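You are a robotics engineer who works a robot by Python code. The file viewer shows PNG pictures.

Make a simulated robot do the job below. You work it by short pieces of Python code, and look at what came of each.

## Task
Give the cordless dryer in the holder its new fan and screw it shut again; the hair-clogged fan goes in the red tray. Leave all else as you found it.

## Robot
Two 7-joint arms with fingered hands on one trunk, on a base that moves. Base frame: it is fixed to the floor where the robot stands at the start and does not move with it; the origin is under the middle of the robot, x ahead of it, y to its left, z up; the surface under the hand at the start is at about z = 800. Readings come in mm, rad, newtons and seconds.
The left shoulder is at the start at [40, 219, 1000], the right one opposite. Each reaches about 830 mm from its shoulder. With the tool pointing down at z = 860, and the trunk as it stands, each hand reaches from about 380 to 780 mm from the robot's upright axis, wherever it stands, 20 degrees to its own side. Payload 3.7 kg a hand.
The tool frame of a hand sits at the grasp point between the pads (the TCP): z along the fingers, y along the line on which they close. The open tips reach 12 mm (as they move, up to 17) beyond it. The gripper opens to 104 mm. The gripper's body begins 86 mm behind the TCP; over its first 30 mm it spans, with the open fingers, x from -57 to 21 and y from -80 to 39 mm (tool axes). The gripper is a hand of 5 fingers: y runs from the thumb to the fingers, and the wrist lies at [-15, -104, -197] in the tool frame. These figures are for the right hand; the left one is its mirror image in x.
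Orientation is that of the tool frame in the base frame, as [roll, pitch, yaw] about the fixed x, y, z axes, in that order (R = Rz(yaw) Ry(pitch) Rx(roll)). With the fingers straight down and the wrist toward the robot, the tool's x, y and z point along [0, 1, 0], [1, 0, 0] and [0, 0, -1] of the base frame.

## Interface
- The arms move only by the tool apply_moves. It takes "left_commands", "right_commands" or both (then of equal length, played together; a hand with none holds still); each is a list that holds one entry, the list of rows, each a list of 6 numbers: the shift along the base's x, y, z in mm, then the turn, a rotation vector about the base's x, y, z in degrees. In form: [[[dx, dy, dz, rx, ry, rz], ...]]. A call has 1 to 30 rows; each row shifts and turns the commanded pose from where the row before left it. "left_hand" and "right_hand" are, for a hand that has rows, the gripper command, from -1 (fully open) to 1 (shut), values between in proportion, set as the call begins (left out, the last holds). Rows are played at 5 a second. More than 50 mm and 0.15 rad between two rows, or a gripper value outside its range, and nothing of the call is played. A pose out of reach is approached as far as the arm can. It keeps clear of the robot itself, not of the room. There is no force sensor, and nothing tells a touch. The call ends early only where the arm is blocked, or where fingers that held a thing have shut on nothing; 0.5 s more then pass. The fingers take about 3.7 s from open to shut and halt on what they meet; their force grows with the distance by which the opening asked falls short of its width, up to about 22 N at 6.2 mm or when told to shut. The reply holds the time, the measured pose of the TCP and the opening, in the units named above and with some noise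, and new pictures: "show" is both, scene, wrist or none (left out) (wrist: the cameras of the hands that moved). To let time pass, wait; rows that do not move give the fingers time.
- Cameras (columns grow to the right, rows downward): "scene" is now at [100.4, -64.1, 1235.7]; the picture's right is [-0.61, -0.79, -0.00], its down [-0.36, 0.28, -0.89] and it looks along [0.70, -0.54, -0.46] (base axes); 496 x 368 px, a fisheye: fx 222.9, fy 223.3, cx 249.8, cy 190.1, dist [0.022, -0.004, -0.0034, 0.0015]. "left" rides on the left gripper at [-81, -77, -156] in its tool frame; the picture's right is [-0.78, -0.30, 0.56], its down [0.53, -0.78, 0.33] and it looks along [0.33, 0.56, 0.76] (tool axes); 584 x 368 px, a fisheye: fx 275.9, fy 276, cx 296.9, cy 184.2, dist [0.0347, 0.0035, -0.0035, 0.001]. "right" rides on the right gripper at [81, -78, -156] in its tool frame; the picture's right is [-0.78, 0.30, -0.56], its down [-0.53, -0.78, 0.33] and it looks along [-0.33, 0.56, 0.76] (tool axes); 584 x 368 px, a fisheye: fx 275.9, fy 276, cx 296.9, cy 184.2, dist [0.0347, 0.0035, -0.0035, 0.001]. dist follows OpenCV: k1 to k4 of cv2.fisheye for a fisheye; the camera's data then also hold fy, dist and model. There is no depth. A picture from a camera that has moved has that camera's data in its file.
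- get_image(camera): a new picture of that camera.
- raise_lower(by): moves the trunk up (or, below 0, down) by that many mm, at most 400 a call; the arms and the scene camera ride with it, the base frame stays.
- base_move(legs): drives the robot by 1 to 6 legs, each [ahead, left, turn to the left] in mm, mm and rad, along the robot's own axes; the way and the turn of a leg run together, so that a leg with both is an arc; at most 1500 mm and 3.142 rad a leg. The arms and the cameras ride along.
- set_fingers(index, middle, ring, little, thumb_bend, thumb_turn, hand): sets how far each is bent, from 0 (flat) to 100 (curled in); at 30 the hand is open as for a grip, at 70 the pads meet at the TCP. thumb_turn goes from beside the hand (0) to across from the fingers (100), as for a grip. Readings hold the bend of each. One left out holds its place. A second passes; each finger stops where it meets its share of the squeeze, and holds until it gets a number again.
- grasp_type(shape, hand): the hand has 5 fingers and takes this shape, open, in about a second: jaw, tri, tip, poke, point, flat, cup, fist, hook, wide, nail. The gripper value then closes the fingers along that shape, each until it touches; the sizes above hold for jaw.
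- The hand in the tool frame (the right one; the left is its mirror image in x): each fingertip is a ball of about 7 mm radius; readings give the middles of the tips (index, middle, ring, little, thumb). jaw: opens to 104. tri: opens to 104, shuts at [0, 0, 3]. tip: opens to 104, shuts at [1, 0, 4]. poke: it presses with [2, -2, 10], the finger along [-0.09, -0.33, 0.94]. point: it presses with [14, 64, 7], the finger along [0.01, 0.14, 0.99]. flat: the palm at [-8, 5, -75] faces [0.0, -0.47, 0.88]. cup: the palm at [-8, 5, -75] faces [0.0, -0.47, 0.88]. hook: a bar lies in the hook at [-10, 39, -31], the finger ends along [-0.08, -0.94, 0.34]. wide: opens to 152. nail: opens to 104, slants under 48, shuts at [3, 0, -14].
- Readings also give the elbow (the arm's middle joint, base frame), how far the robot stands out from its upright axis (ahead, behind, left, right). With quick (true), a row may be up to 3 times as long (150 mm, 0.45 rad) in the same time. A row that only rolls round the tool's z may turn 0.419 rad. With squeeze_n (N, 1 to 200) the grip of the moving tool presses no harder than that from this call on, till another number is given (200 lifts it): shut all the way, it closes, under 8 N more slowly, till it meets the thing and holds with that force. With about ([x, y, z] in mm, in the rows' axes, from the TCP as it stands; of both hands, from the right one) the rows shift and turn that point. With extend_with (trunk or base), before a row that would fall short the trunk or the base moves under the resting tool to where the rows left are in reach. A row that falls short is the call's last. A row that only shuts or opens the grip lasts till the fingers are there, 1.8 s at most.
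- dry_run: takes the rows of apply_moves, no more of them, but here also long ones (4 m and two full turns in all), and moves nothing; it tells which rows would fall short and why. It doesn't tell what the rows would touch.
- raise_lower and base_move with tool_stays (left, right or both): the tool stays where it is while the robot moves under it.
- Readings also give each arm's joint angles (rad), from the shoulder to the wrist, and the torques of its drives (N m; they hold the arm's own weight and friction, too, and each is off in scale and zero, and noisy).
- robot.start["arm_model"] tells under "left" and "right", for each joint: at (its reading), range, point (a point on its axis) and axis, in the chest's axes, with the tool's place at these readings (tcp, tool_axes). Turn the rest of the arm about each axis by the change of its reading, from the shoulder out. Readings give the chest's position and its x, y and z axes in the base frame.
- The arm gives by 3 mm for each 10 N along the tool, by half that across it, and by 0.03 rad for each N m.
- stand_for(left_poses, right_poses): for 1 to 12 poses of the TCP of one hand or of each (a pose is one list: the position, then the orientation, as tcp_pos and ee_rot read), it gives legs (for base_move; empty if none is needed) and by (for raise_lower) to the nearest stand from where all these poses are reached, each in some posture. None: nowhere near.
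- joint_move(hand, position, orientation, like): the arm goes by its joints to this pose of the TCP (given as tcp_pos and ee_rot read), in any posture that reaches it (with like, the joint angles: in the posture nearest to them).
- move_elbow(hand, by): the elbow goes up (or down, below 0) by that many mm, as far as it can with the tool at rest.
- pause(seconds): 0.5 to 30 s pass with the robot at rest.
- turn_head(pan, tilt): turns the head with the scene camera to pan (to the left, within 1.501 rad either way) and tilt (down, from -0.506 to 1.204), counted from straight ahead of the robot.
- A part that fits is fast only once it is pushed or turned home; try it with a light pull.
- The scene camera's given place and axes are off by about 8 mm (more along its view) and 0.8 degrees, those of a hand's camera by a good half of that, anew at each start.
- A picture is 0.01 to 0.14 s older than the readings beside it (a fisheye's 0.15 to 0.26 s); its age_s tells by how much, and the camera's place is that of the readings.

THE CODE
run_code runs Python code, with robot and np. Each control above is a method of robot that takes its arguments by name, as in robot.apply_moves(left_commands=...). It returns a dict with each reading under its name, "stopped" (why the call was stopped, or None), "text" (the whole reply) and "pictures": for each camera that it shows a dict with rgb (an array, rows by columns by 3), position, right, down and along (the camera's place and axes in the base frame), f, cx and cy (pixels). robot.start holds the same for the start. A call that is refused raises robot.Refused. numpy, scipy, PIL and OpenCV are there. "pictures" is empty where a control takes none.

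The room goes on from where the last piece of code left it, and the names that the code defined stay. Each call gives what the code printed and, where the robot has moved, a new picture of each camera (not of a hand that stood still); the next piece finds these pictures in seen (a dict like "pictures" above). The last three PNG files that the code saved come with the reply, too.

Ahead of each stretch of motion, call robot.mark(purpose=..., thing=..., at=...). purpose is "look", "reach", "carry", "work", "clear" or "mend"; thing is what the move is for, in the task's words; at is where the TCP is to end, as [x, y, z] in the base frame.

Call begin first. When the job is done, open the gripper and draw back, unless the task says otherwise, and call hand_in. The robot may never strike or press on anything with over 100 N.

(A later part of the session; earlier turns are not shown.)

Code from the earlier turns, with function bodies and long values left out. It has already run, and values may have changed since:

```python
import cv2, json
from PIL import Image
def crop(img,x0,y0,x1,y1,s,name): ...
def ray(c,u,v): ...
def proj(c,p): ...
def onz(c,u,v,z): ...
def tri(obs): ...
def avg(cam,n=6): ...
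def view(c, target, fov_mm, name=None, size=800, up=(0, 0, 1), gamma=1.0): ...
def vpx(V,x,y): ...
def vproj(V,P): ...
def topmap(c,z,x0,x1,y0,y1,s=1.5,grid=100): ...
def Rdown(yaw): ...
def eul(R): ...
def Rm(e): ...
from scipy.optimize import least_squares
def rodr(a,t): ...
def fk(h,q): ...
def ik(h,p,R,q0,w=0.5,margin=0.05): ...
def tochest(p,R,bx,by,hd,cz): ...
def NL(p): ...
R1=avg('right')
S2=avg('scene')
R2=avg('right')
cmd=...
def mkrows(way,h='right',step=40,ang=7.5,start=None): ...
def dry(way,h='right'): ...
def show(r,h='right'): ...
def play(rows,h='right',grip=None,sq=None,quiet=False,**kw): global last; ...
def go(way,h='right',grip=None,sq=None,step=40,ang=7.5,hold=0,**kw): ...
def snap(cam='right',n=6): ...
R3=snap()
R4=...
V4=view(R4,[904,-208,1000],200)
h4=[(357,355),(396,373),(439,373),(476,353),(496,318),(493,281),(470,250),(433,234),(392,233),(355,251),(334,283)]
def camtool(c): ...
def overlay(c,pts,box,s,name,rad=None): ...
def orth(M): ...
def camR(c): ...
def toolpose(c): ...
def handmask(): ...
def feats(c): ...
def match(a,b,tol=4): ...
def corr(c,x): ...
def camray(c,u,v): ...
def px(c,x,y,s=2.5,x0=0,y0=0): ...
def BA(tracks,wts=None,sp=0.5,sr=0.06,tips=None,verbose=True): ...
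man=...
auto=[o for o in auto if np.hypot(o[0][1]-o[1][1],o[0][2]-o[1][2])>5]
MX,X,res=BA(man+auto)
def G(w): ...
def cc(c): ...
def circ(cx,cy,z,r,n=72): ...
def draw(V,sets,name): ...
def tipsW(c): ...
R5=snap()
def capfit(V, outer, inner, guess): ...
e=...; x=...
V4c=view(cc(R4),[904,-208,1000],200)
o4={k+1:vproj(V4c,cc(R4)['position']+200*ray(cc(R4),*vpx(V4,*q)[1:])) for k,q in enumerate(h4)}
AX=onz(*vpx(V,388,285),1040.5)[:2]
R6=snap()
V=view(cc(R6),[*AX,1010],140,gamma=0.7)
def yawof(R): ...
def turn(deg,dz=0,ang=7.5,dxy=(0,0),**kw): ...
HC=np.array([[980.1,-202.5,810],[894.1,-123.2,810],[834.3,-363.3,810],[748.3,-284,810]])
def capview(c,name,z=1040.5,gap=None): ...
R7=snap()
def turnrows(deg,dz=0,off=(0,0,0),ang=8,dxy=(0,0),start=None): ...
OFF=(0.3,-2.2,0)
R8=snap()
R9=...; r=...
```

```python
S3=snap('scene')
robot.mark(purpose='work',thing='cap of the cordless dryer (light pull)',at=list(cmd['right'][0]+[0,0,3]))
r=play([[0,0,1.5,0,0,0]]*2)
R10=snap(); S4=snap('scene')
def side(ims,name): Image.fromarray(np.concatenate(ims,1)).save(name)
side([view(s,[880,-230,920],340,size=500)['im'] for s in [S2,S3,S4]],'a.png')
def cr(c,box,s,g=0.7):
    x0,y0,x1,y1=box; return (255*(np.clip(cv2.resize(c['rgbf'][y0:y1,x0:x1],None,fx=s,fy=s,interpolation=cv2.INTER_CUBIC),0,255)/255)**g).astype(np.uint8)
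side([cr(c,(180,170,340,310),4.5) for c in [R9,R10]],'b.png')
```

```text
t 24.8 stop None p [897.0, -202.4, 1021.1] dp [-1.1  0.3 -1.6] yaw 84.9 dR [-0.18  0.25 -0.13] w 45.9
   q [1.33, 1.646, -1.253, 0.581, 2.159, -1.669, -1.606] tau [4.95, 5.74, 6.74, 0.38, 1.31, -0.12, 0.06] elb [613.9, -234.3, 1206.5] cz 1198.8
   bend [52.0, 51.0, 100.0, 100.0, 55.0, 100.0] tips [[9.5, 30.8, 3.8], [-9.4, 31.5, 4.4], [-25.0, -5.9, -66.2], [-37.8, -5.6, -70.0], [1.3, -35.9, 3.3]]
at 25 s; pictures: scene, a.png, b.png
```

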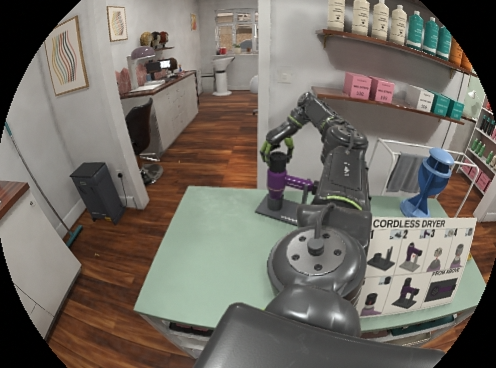

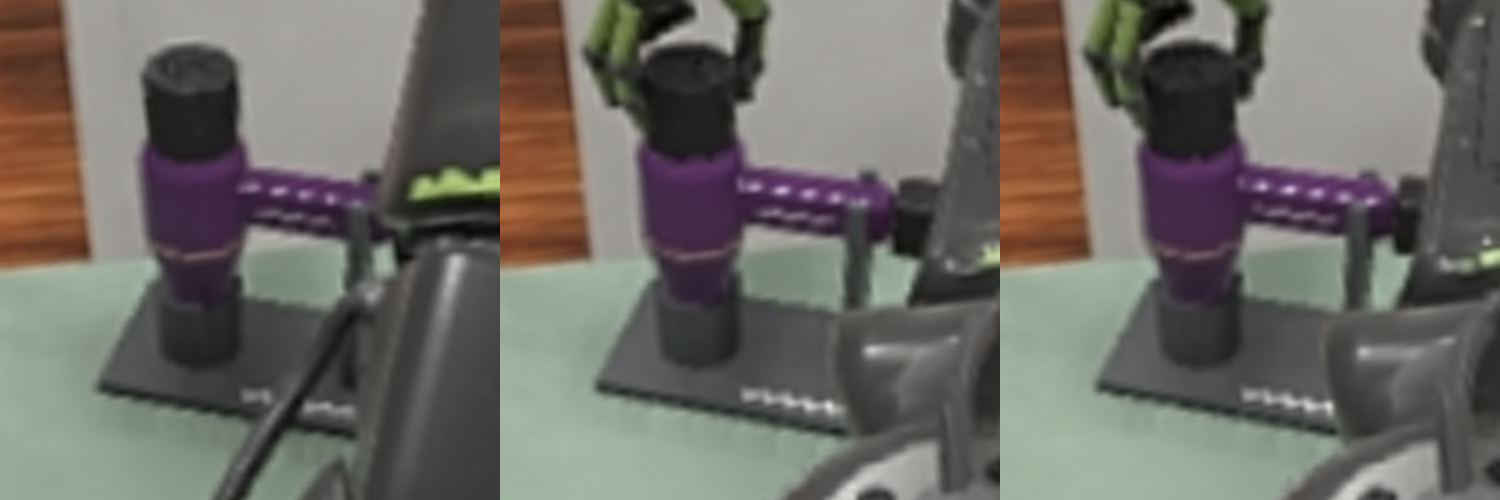

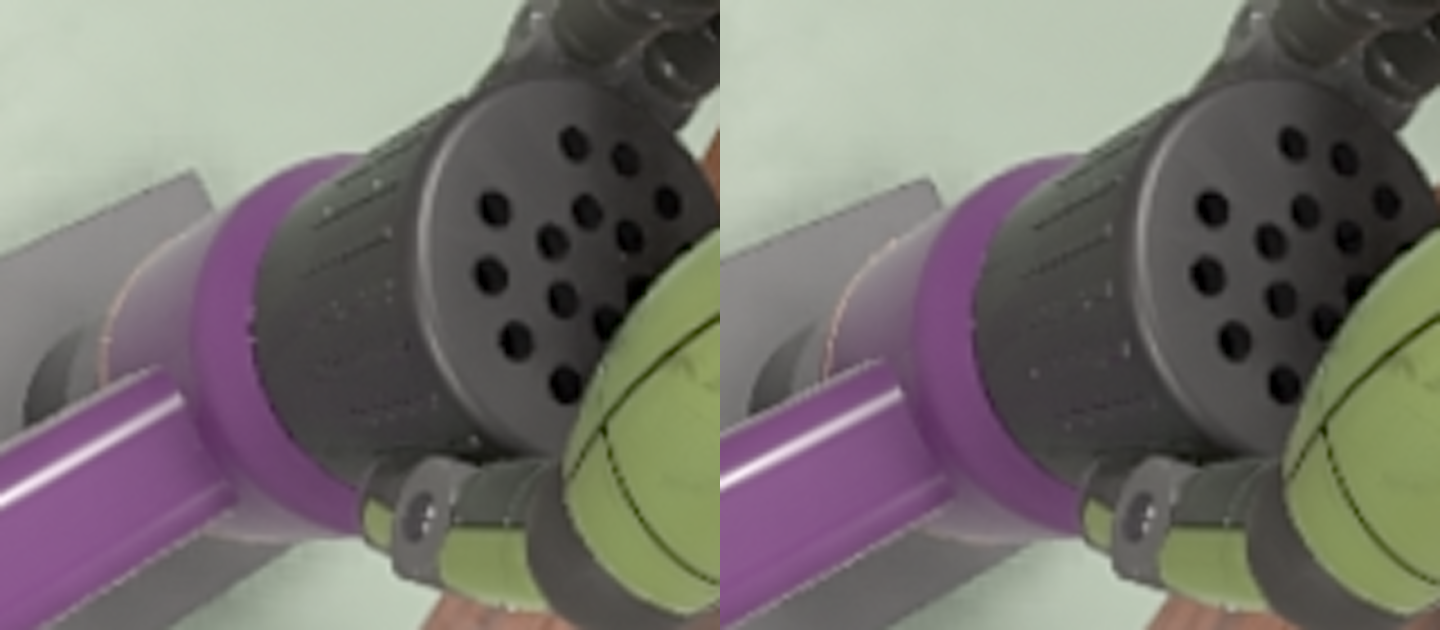

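```python
robot.mark(purpose='work',thing='cap of the cordless dryer (new grip to unscrew)',at=[*AX,1018])
r=play([[0,0,-1.9,0,0,0]]*2,quiet=True)
r=play([[0.]*6],grip=G(76))
R11=snap()
r=play(turnrows(-190,0,OFF,ang=15))
R12=snap()
V11=capview(R11,'a.png',gap=-42.3+190);V12=capview(R12,'b.png',gap=-42.3+190)
overlay(cc(R12),HC,(100,130,400,368),4,'c.png',3)
```

```text
t 26.9 stop None p [895.7, -203.4, 1018.9] dp [-2.4 -0.7  0. ] yaw 84.8 dR [-0.19  0.13 -0.25] w 78.3
   q [1.326, 1.644, -1.262, 0.572, 2.168, -1.667, -1.614] tau [2.94, 5.22, 3.99, 1.04, 0.53, -0.04, -0.02] elb [613.9, -234.3, 1206.5] cz 1200.7
   bend [40.0, 40.0, 96.0, 96.0, 40.0, 98.0] tips [[9.5, 45.4, 4.4], [-9.2, 45.8, 4.2], [-25.0, -8.3, -57.7], [-36.7, -7.9, -61.6], [-0.5, -46.4, 2.1]]
t 30.0 stop None p [894.6, -206.5, 1019.6] dp [-2.2  0.4  0.7] yaw -105.6 dR [ 0.07 -0.08 -0.58] w 78.3
   q [-0.33, 1.997, -0.326, 1.121, 1.747, -1.59, 2.243] tau [6.81, 16.15, 3.47, -3.03, -0.85, -0.32, -0.07] elb [633.5, -170.2, 1312.3] cz 1198.6
   bend [40.0, 40.0, 95.0, 96.0, 40.0, 98.0] tips [[9.5, 45.4, 4.4], [-9.2, 45.8, 4.2], [-24.8, -6.5, -56.5], [-36.7, -7.9, -61.6], [-0.5, -46.4, 2.1]]
at 30 s; pictures: scene, right, a.png, b.png, c.png
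```

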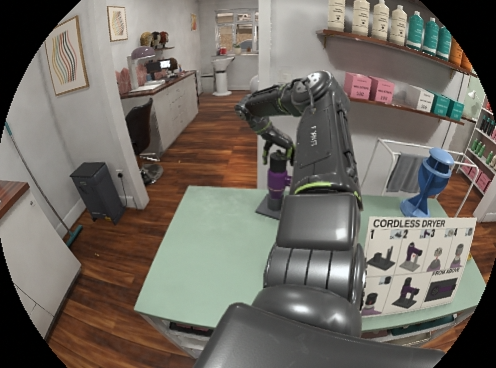

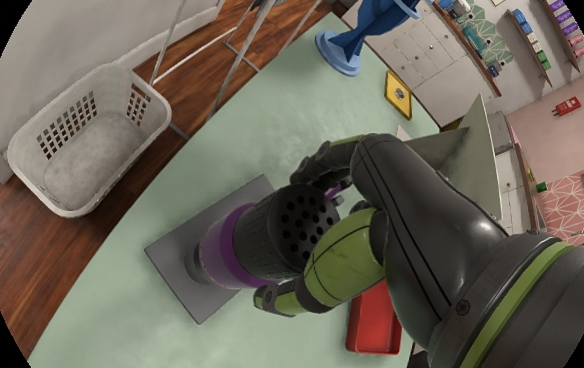

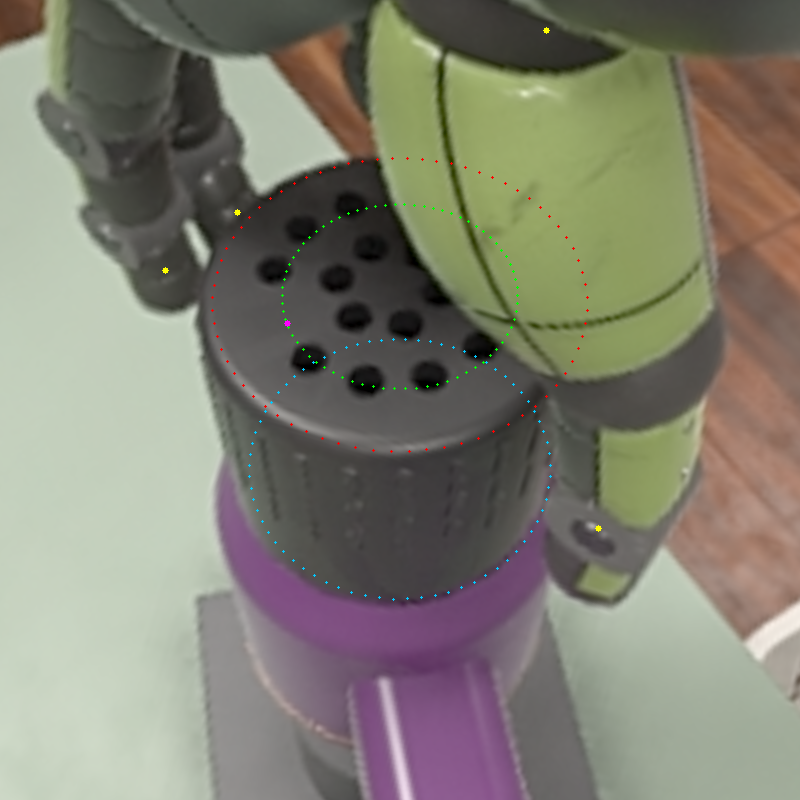

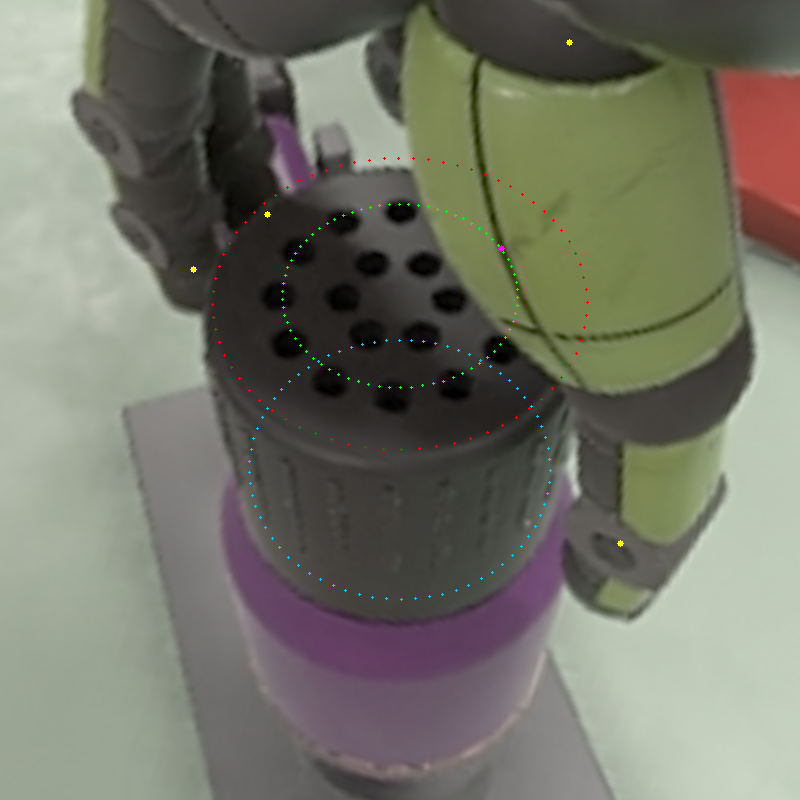

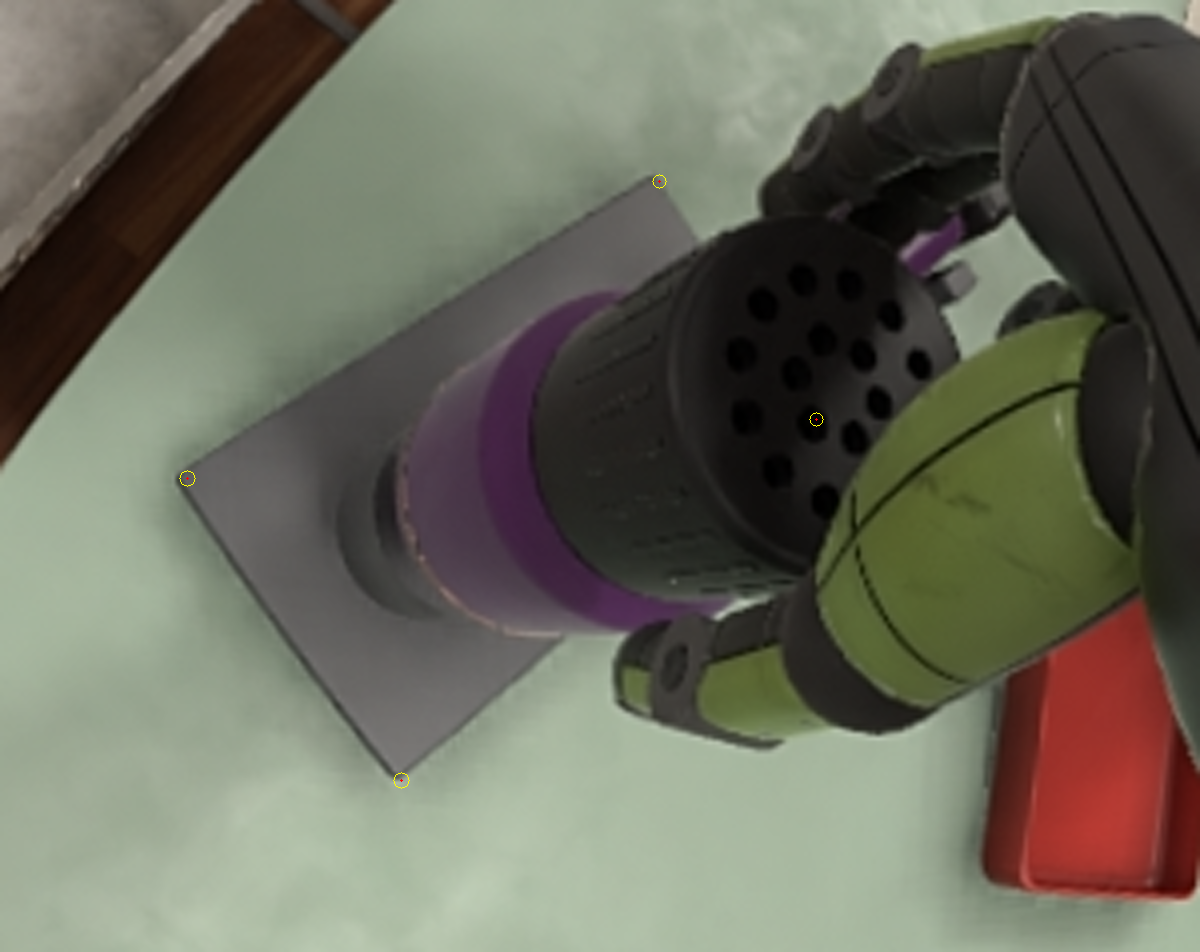

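```python
def findholes(c,guess):
    # guess: x,y,z,gap in cc frame; returns raw pixel of each visible outer hole
    k_=cc(c); V=view(k_,guess[:3],80,size=400); g=cv2.GaussianBlur(cv2.remap(c['rgbf'].mean(2).astype(np.float32),*[a.astype(np.float32) for a in np.moveaxis(proj(k_,V['t']+((np.arange(400)-199.5)*V['s'])[None,:,None]*V['r']+((np.arange(400)-199.5)*V['s'])[:,None,None]*V['d']),-1,0)],cv2.INTER_CUBIC),(0,0),5)
    return V,g
x11,e=capfit(V11,{1:(309,358),2:(366,380),3:(429,376),4:(480,346),-1:(274,270),-2:(302,230),-3:(351,204)},None,[*AX,1040,147]); print(x11,e)
x12,e=capfit(V12,{2:(401,212),3:(343,221),4:(297,251),5:(277,297),6:(288,345),7:(331,384),8:(393,398),9:(456,385)},None,[*AX,1040,147]); print(x12,e)
for c,x in [(R11,x11),(R12,x12)]:
    p,R=c['cmd']; t=R.T@(x[:3]-p); p2,R2_=toolpose(c); print('tool',t,'by cam pose',p2+R2_@t,'by reading',np.array(c['last']['right_tcp_pos'])+Rm(c['last']['right_ee_rot'])@t)
def rawpx(V,x,y): o=vpx(V,x,y); return (o[0].get('raw',o[0]),o[1],o[2])
man2=man+[[rawpx(V11,387.5,286),rawpx(V12,396.5,298.5)]]
auto2=list(auto)
for a,b in [(R4,R5),(R5,R7),(R7,R8),(R8,R11),(R3,R7),(R3,R8),(R2,R8),(R2,R11),(R12,R7),(R12,R4),(R1,R8)]:
    m=[o for o in match(a,b,3) if np.hypot(o[0][1]-o[1][1],o[0][2]-o[1][2])>5 and not (190<o[0][1]<350 and 170<o[0][2]<300)]
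    print(len(m),end=' '); auto2+=m[::max(1,len(m)//50)]
MX2,X,res=BA(man2+auto2,sp=0.8,sr=0.12); print(np.round(X[:len(man2)],1))
```

```text
[ 898.50493455 -204.54088196 1039.64137242  147.41174082] 0.7152812654036893
[ 901.02703617 -205.92054343 1041.98700388  148.00757532] 1.0186605708060483
tool [ -0.53418139  -1.7791122  -20.74137242] by cam pose [ 896.24514264 -204.47077131 1040.91153456] by reading [ 896.11735332 -205.15009321 1039.64652043]
tool [  3.84166766  -2.07946494 -23.08700388] by cam pose [ 899.25654361 -204.82679735 1042.11917364] by reading [ 898.82697411 -205.55829839 1042.69411659]
543 189 28 53 149 128 16 58 191 335 50 mount [ 0.89  0.33  0.62  0.01 -0.06 -0.3 ] +- [1.79 1.17 2.37 0.08 0.06 0.09] med res 0.12431831449768949
[[-0.82 -0.79 -0.34  0.04 -0.11 -0.03]
 [ 0.36  1.68 -1.52  0.02  0.22 -0.11]
 [-0.48  0.59 -0.52  0.04  0.01  0.16]
 [ 0.61  0.12  0.62  0.31  0.02  0.15]
 [-0.61  0.59  0.33  0.01 -0.07 -0.02]
 [ 0.9  -3.42 -0.96 -0.13  0.03  0.01]
 [ 0.24 -0.4   0.17 -0.11  0.13  0.36]
 [-0.8   0.18  1.1   0.21  0.03  0.13]
 [ 0.13 -3.07  0.11  0.   -0.08 -0.35]
 [ 0.38  1.58  0.61 -0.08 -0.01 -1.14]]
[[ 896.4 -205.9 1039.6]
 [ 914.1 -209.3 1040.4]
 [ 900.5 -188.1 1040. ]
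 [ 878.9 -202.  1039.9]
 [ 892.7 -223.4 1040.2]
 [ 978.7 -200.7  810.8]
 [ 892.9 -122.   811.6]
 [ 833.5 -361.8  811.7]
 [1159.8  124.3  793.3]
 [ 584.   348.8  794.7]
 [ 897.1 -207.7 1039.8]]
at 30 s; pictures: none, as the robot has not moved
```

```python
MX=(MX+MX2)/2
robot.mark(purpose='work',thing='cap of the cordless dryer (unscrew)',at=[*AX,1020])
R=cmd['right'][1]; d=R@np.array([2.2,0.3,0])
r=play([[d[0],d[1],-0.4,0,0,0]]+[[0.]*6]*3,grip=1)
R13=snap()
r=play(turnrows(190,1.3,OFF,ang=11,dxy=(-0.5,0.5)))
R14=snap()
side([cr(c,(180,170,340,310),3.3) for c in [R9,R13,R14]],'b.png')
```

```text
t 31.3 stop None p [895.7, -208.3, 1018.9] dp [-3.1 -0.5  0.4] yaw -105.4 dR [ 0.1   0.03 -0.41] w 55.4
   q [-0.347, 1.993, -0.314, 1.103, 1.745, -1.587, 2.227] tau [6.87, 15.92, 3.39, -2.87, -0.65, -0.41, 0.01] elb [635.7, -167.3, 1308.7] cz 1199.2
   bend [50.0, 50.0, 95.0, 96.0, 47.0, 100.0] tips [[8.9, 31.9, 3.9], [-9.5, 32.6, 5.7], [-24.8, -6.5, -56.5], [-36.7, -7.9, -61.6], [-0.1, -39.6, 3.3]]
t 35.7 stop None p [898.9, -203.3, 1020.6] dp [-0.8 -0.2  0.8] yaw 85.0 dR [-0.07  0.24  0.04] w 47.3
   q [1.302, 1.62, -1.206, 0.525, 2.136, -1.691, -1.628] tau [3.5, 4.91, 4.2, 0.75, 0.44, 0.14, -0.02] elb [619.8, -227.7, 1206.9] cz 1199.0
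   bend [51.0, 52.0, 100.0, 100.0, 51.0, 100.0] tips [[9.9, 30.4, 4.0], [-8.8, 30.5, 4.0], [-25.0, -3.8, -65.6], [-36.9, -5.2, -70.5], [1.1, -35.4, 3.0]]
at 36 s; pictures: scene, right, b.png
```

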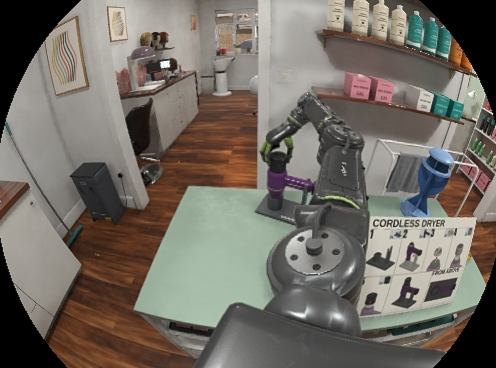

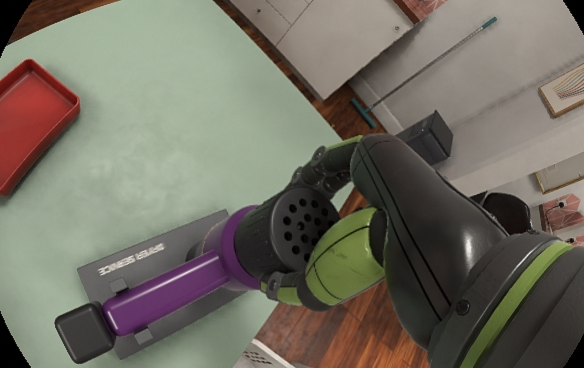

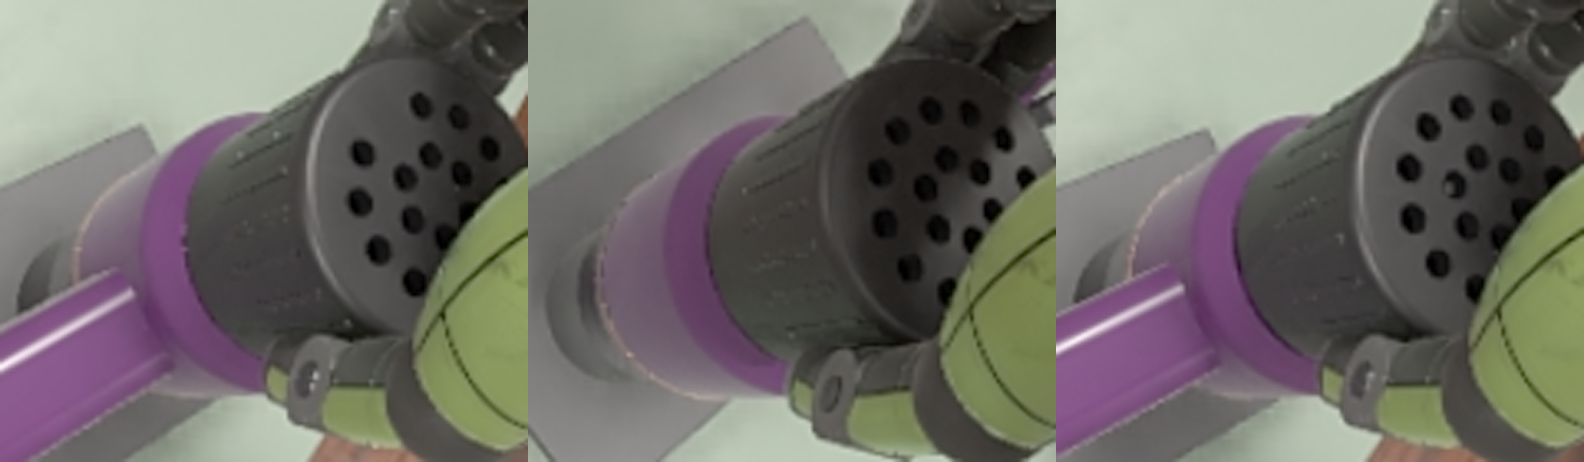

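```python
robot.mark(purpose='work',thing='cap of the cordless dryer (light pull)',at=list(cmd['right'][0]+[0,0,3]))
r=play([[0,0,1.5,0,0,0]]*2)
R15=snap()
side([cr(c,(180,170,340,310),4.5) for c in [R14,R15]],'b.png')
```

```text
t 36.5 stop None p [900.1, -205.2, 1020.4] dp [ 0.4 -2.1 -2.4] yaw 84.8 dR [-0.06  0.35 -0.19] w 46.9
   q [1.304, 1.623, -1.199, 0.534, 2.131, -1.691, -1.62] tau [3.67, 6.48, 5.46, 1.59, 1.23, 0.03, 0.02] elb [620.3, -229.1, 1206.6] cz 1198.4
   bend [52.0, 51.0, 100.0, 100.0, 51.0, 100.0] tips [[9.9, 30.4, 4.0], [-8.8, 30.5, 4.0], [-25.0, -3.8, -65.6], [-36.9, -5.2, -70.5], [0.2, -35.9, 2.8]]
at 37 s; pictures: scene, b.png
```

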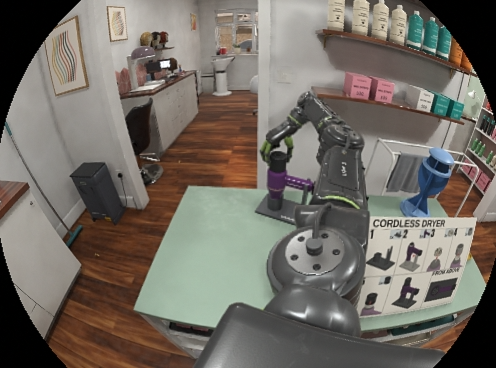

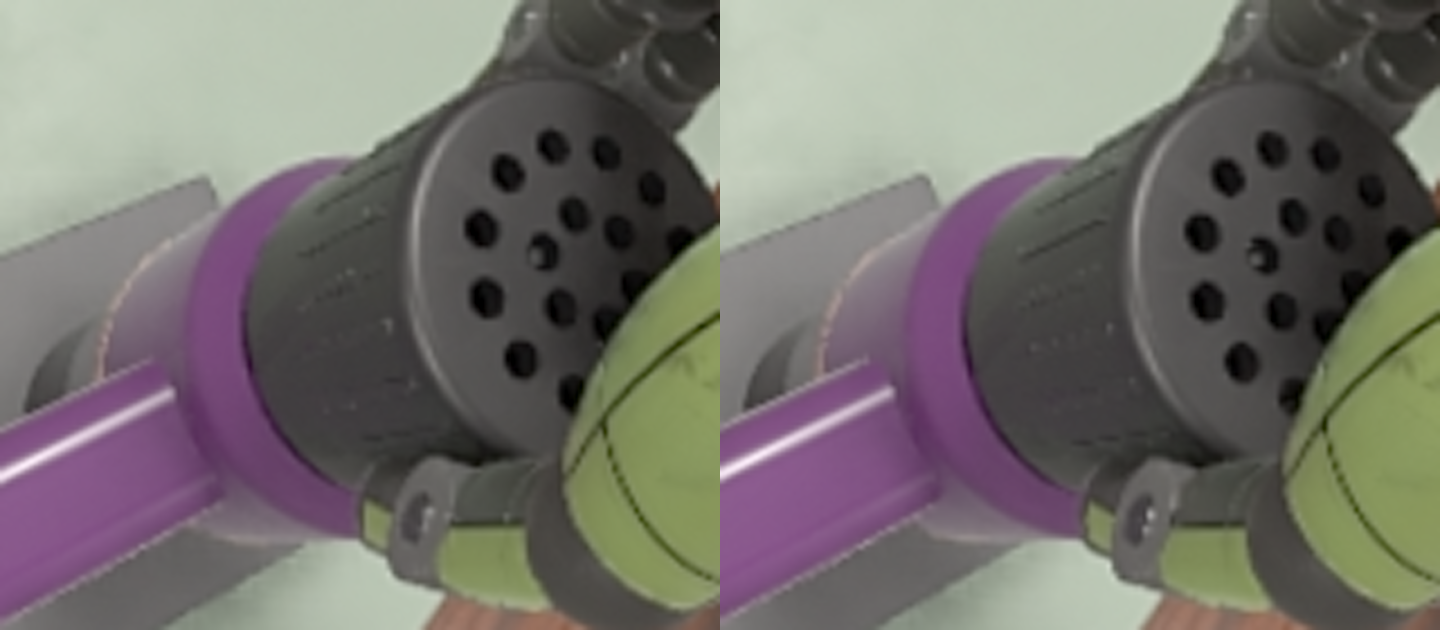

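```python
robot.mark(purpose='work',thing='cap of the cordless dryer (new grip to unscrew)',at=[*AX,1019])
r=play([[0,0,-1.5,0,0,0]]*2,quiet=True)
r=play([[0.]*6],grip=G(76),quiet=True)
R16=snap()
r=play(turnrows(-190,0,OFF,ang=15,dxy=(0.5,0)))
R17=snap()
V16=capview(R16,'a.png',z=1042,gap=-42.3+380);V17=capview(R17,'b.png',z=1042,gap=-42.3+380)
overlay(cc(R17),HC,(100,130,400,368),4,'c.png',3)
```

```text
t 41.7 stop None p [897.9, -206.3, 1020.0] dp [-0.9  1.   0.2] yaw -105.4 dR [-0.17 -0.07 -0.41] w 79.6
   q [-0.435, 2.098, -0.417, 1.103, 1.925, -1.48, 2.201] tau [7.38, 14.74, 2.22, -3.63, -0.81, -0.31, 0.01] elb [637.3, -142.8, 1332.4] cz 1197.9
   bend [40.0, 40.0, 95.0, 96.0, 39.0, 99.0] tips [[9.0, 46.0, 3.6], [-8.5, 45.6, 3.7], [-24.5, -7.4, -56.2], [-36.0, -8.3, -62.1], [0.4, -47.0, 3.1]]
at 42 s; pictures: scene, right, a.png, b.png, c.png
```

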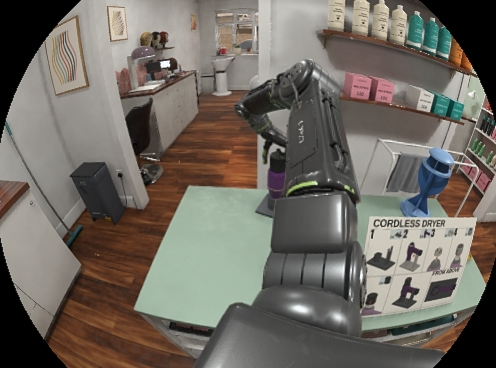

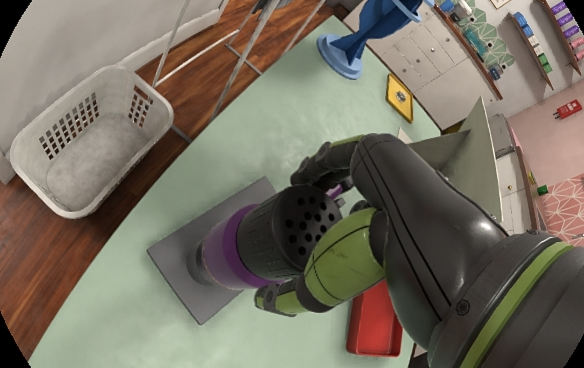

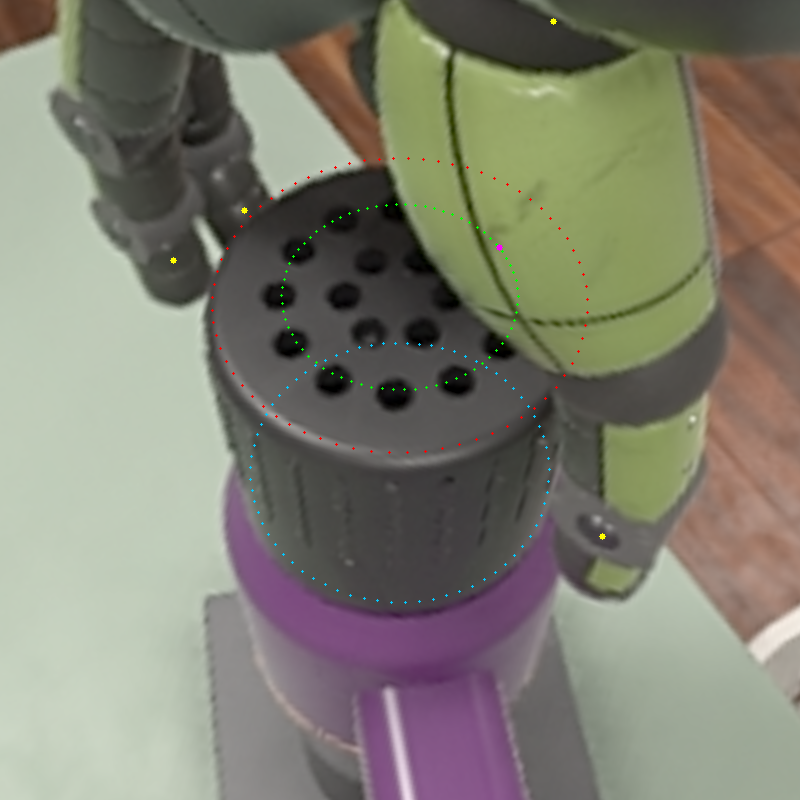

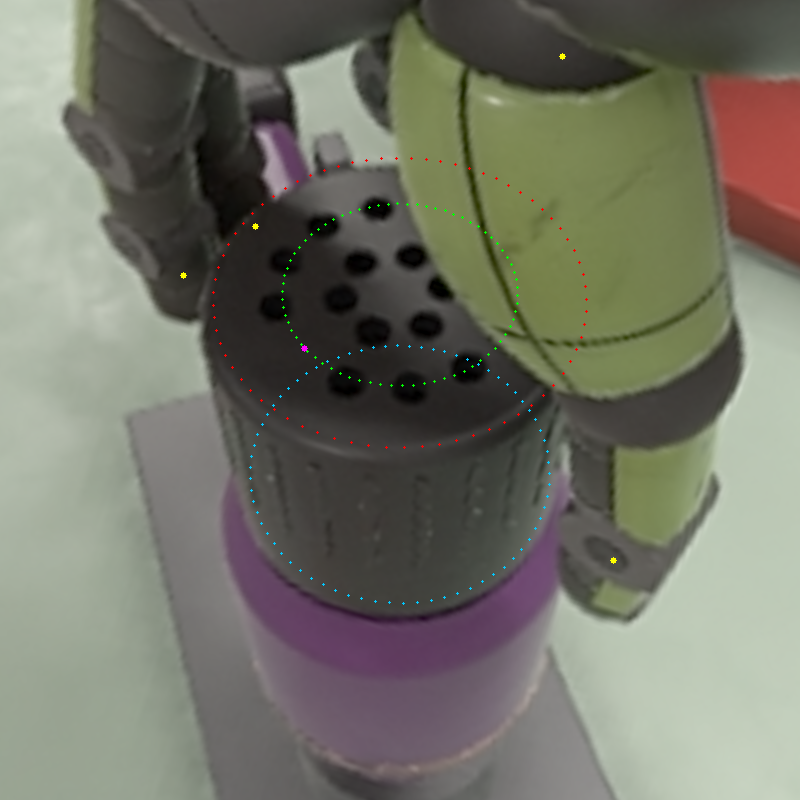

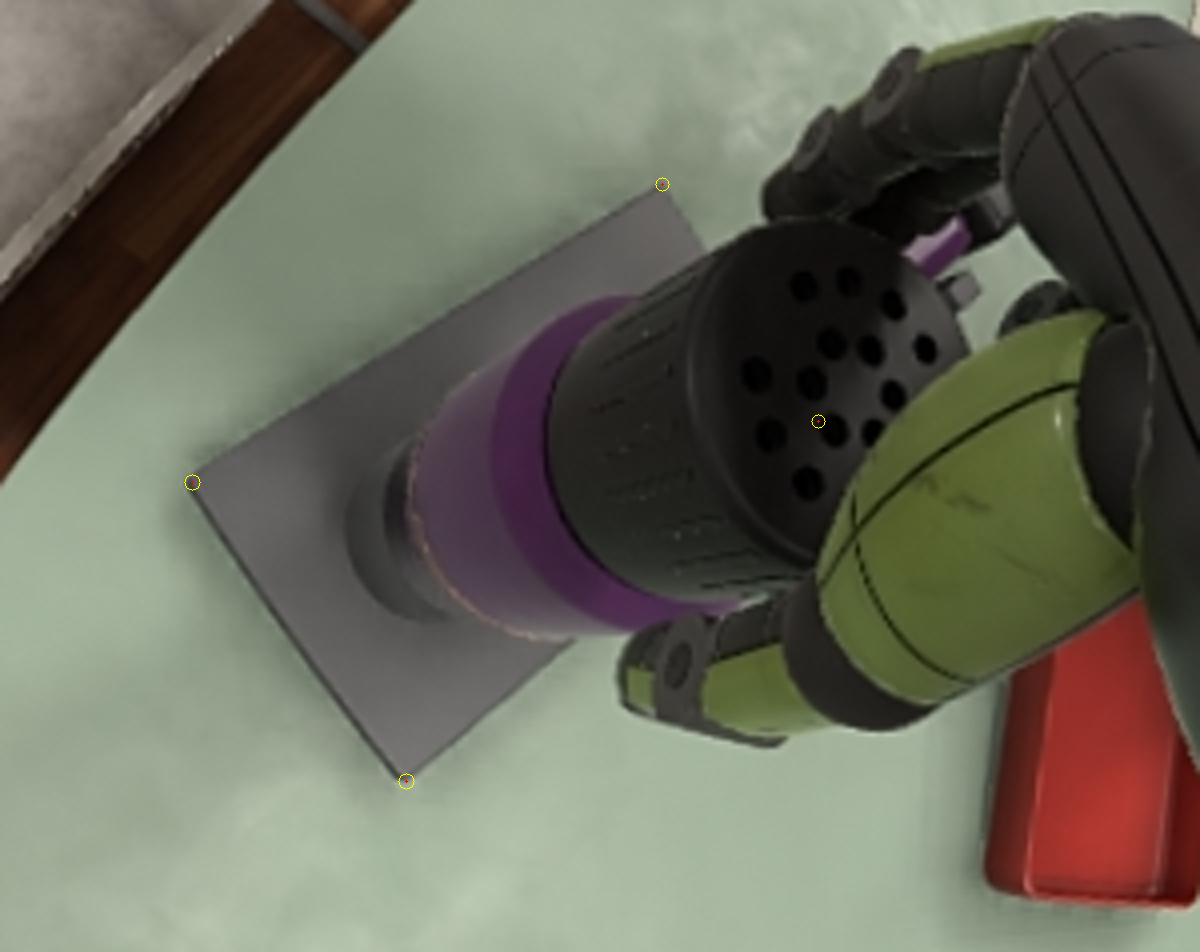

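```python
rows=turnrows(190,1.3,OFF,ang=11,dxy=(-1.0,0.3))
d=robot.dry_run(right_commands=[rows]); print(d['text'][:200])
if d['text'].startswith('every'):
    robot.mark(purpose='work',thing='cap of the cordless dryer (unscrew)',at=[*AX,1021])
    r=play([[0.8,0,-0.3,0,0,0]]+[[0.]*6]*3,grip=1,quiet=True)
    R18=snap()
    r=play(rows)
    R19=snap()
    robot.mark(purpose='work',thing='cap of the cordless dryer (light pull)',at=list(cmd['right'][0]+[0,0,3]))
    r=play([[0,0,1.6,0,0,0]]*2)
    R20=snap()
    side([cr(c,(180,170,340,310),3.3) for c in [R18,R19,R20]],'b.png')
```

```text
every row is in reach
right fingertips at the last pose, as now bent (base frame): [[892.0, -156.0, 1019.0], [910.0, -158.0, 1019.0], [921.0, -212.0, 1079.0], [932.0, -213.0, 1085.0], [893.0, -249.0, 
t 48.0 stop None p [898.4, -203.2, 1023.8] dp [-1.6 -0.4  3. ] yaw 84.9 dR [ 0.28  0.21 -0.13] w 47.0
   q [1.274, 1.632, -1.189, 0.545, 2.157, -1.682, -1.623] tau [3.7, 5.52, 4.98, 0.99, 0.93, 0.09, 0.02] elb [618.9, -231.2, 1206.7] cz 1200.1
   bend [52.0, 52.0, 100.0, 100.0, 53.0, 100.0] tips [[8.6, 30.1, 4.8], [-8.8, 30.2, 3.9], [-25.9, -5.2, -66.5], [-36.6, -5.9, -70.2], [0.3, -37.0, 3.1]]
t 48.6 stop None p [899.8, -202.8, 1022.5] dp [-0.2 -0.  -1.5] yaw 84.9 dR [ 0.13  0.39 -0.13] w 46.9
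   q [1.278, 1.625, -1.175, 0.536, 2.136, -1.689, -1.62] tau [3.97, 6.66, 5.13, 1.24, 1.35, 0.0, 0.03] elb [620.0, -229.6, 1208.0] cz 1199.9
   bend [52.0, 52.0, 100.0, 100.0, 53.0, 100.0] tips [[8.6, 30.1, 4.8], [-8.8, 30.2, 3.9], [-25.9, -5.2, -66.5], [-36.6, -5.9, -70.2], [0.3, -37.0, 3.1]]
at 49 s; pictures: scene, right, b.png
```

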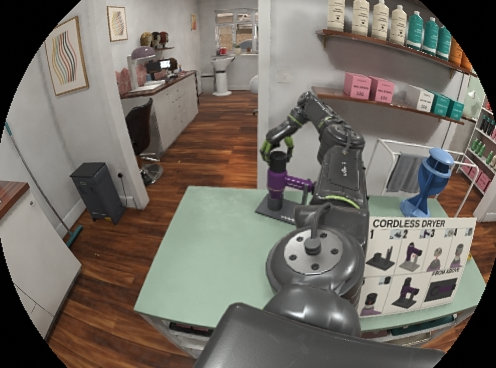

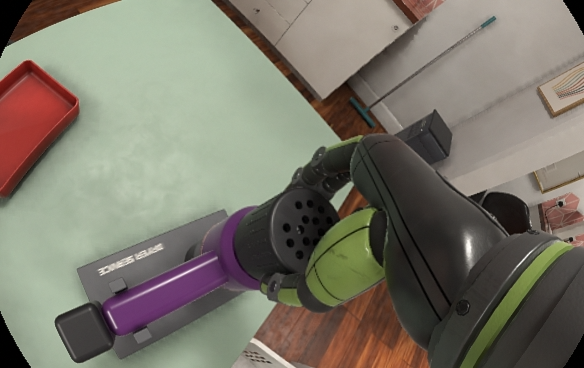

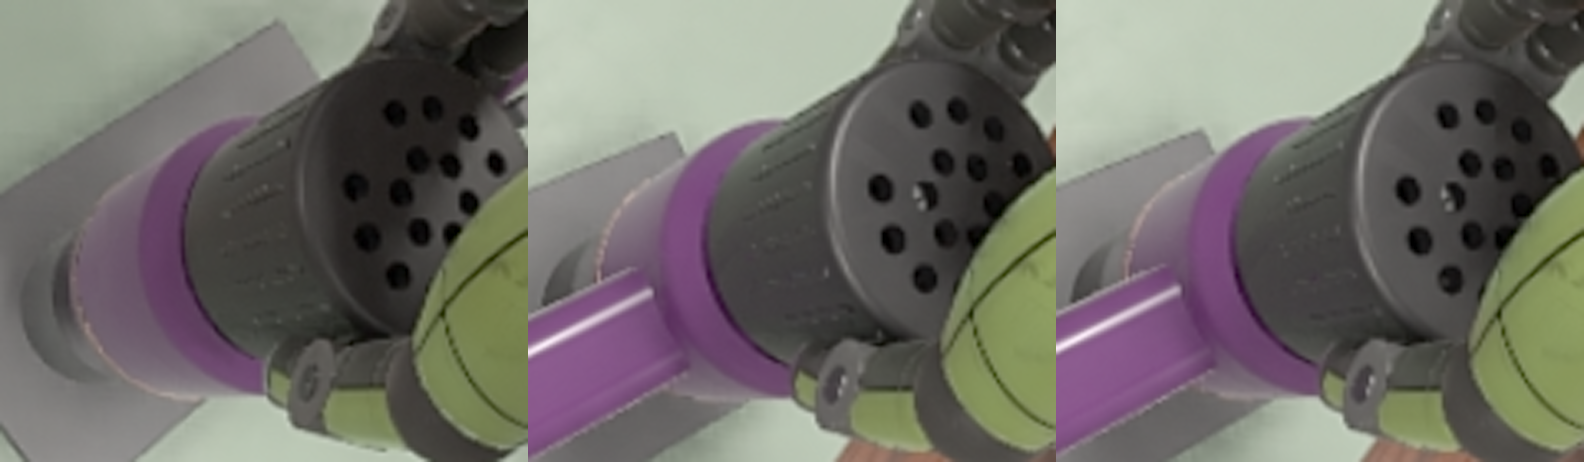

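```python
r=play([[0,0,2,0,0,0]]*2)
R21=snap()
side([cr(c,(180,190,290,310),3.6) for c in [R14,R19,R20,R21]],'b.png')
for c in [R14,R15,R19,R20,R21]: print(toolpose(c)[0],c['cmd'][0])
```

```text
t 49.3 stop None p [899.6, -203.5, 1028.4] dp [-0.4 -0.7  0.4] yaw 84.9 dR [ 0.12  0.28 -0.13] w 46.9
   q [1.288, 1.623, -1.154, 0.532, 2.11, -1.703, -1.611] tau [5.15, 6.65, 5.62, 1.9, 1.24, -0.09, 0.08] elb [615.8, -229.6, 1205.4] cz 1199.9
   bend [52.0, 52.0, 100.0, 100.0, 53.0, 100.0] tips [[8.6, 30.1, 4.8], [-8.8, 30.2, 3.9], [-25.9, -5.2, -66.5], [-36.6, -5.9, -70.2], [0.3, -37.0, 3.1]]
[ 898.84679564 -203.21338677 1021.71753556] [ 899.67523683 -203.08116249 1019.8       ]
[ 898.61797415 -202.80166611 1022.55001391] [ 899.67523683 -203.08116249 1022.8       ]
[ 898.64006837 -203.12453177 1023.12256007] [ 899.97523683 -202.78116249 1020.8       ]
[ 898.5225031  -202.5296055  1024.18468454] [ 899.97523683 -202.78116249 1024.        ]
[ 898.69105549 -203.2605502  1028.95380477] [ 899.97523683 -202.78116249 1028.        ]
at 49 s; pictures: scene, right, b.png
```

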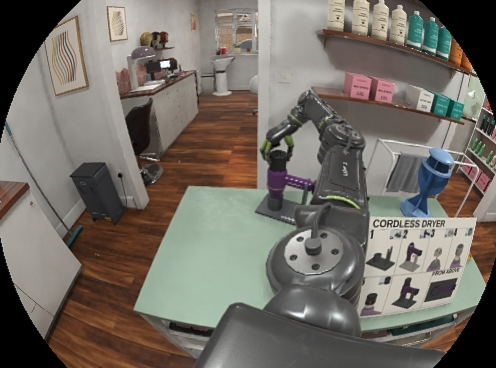

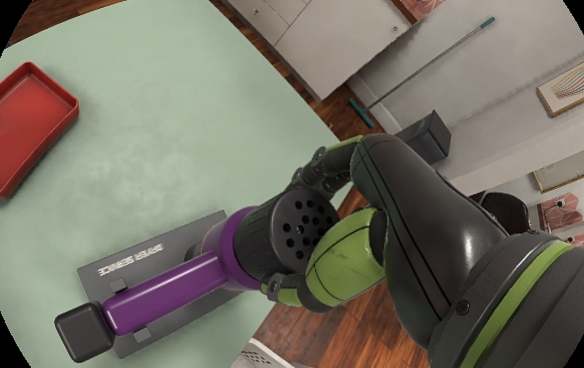

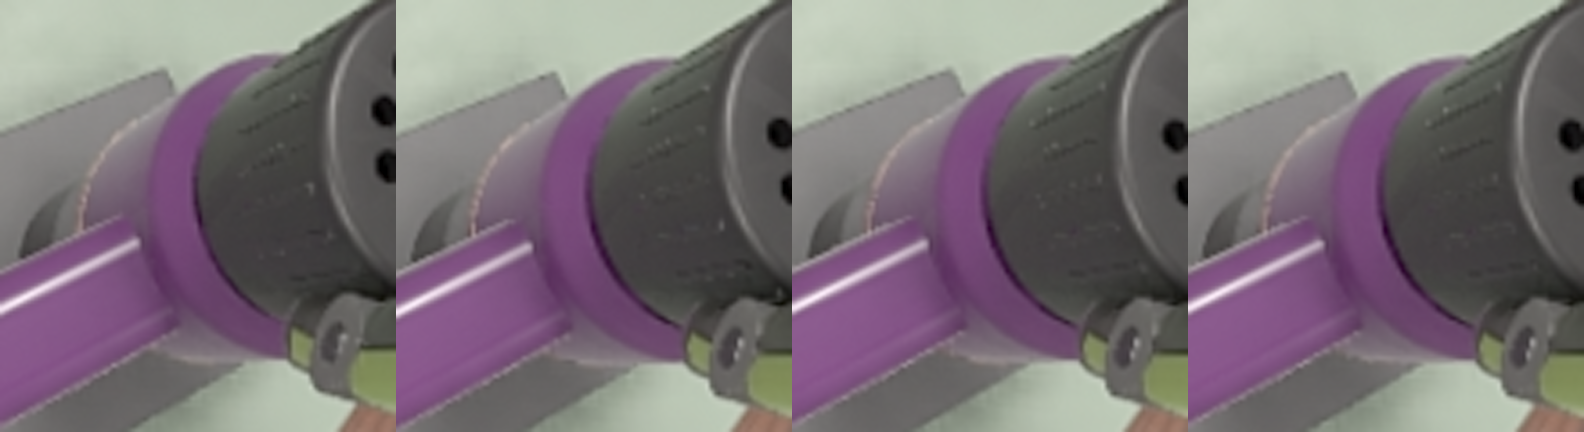

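```python
S5=snap('scene')
robot.mark(purpose='work',thing='cap of the cordless dryer (new grip to unscrew)',at=[*AX,1021])
r=play([[0,0,-2.5,0,0,0]]*3,quiet=True)
r=play([[0.]*6],grip=G(76),quiet=True)
R22=snap(); S6=snap('scene')
r=play(turnrows(-190,0.8,OFF,ang=15,dxy=(0.8,-0.3)))
R23=snap()
side([view(s,[880,-230,920],340,size=500)['im'] for s in [S2,S5,S6]],'a.png')
V23=capview(R23,'b.png',z=1043.5,gap=-42.3+570)
overlay(cc(R23),HC,(100,130,400,368),4,'c.png',3)
```

```text
t 54.8 stop None p [896.5, -207.4, 1024.0] dp [-2.9 -0.1  2.7] yaw -105.5 dR [-0.1  -0.03 -0.47] w 77.0
   q [-0.513, 2.192, -0.531, 1.103, 2.107, -1.382, 2.147] tau [7.24, 13.35, 2.1, -4.24, -0.75, -0.43, -0.1] elb [634.7, -119.3, 1340.4] cz 1199.3
   bend [40.0, 41.0, 95.0, 96.0, 40.0, 99.0] tips [[9.3, 44.2, 3.9], [-9.3, 45.5, 4.2], [-25.8, -7.7, -55.1], [-35.4, -8.6, -61.3], [-0.7, -46.1, 2.7]]
at 55 s; pictures: scene, right, a.png, b.png, c.png
```

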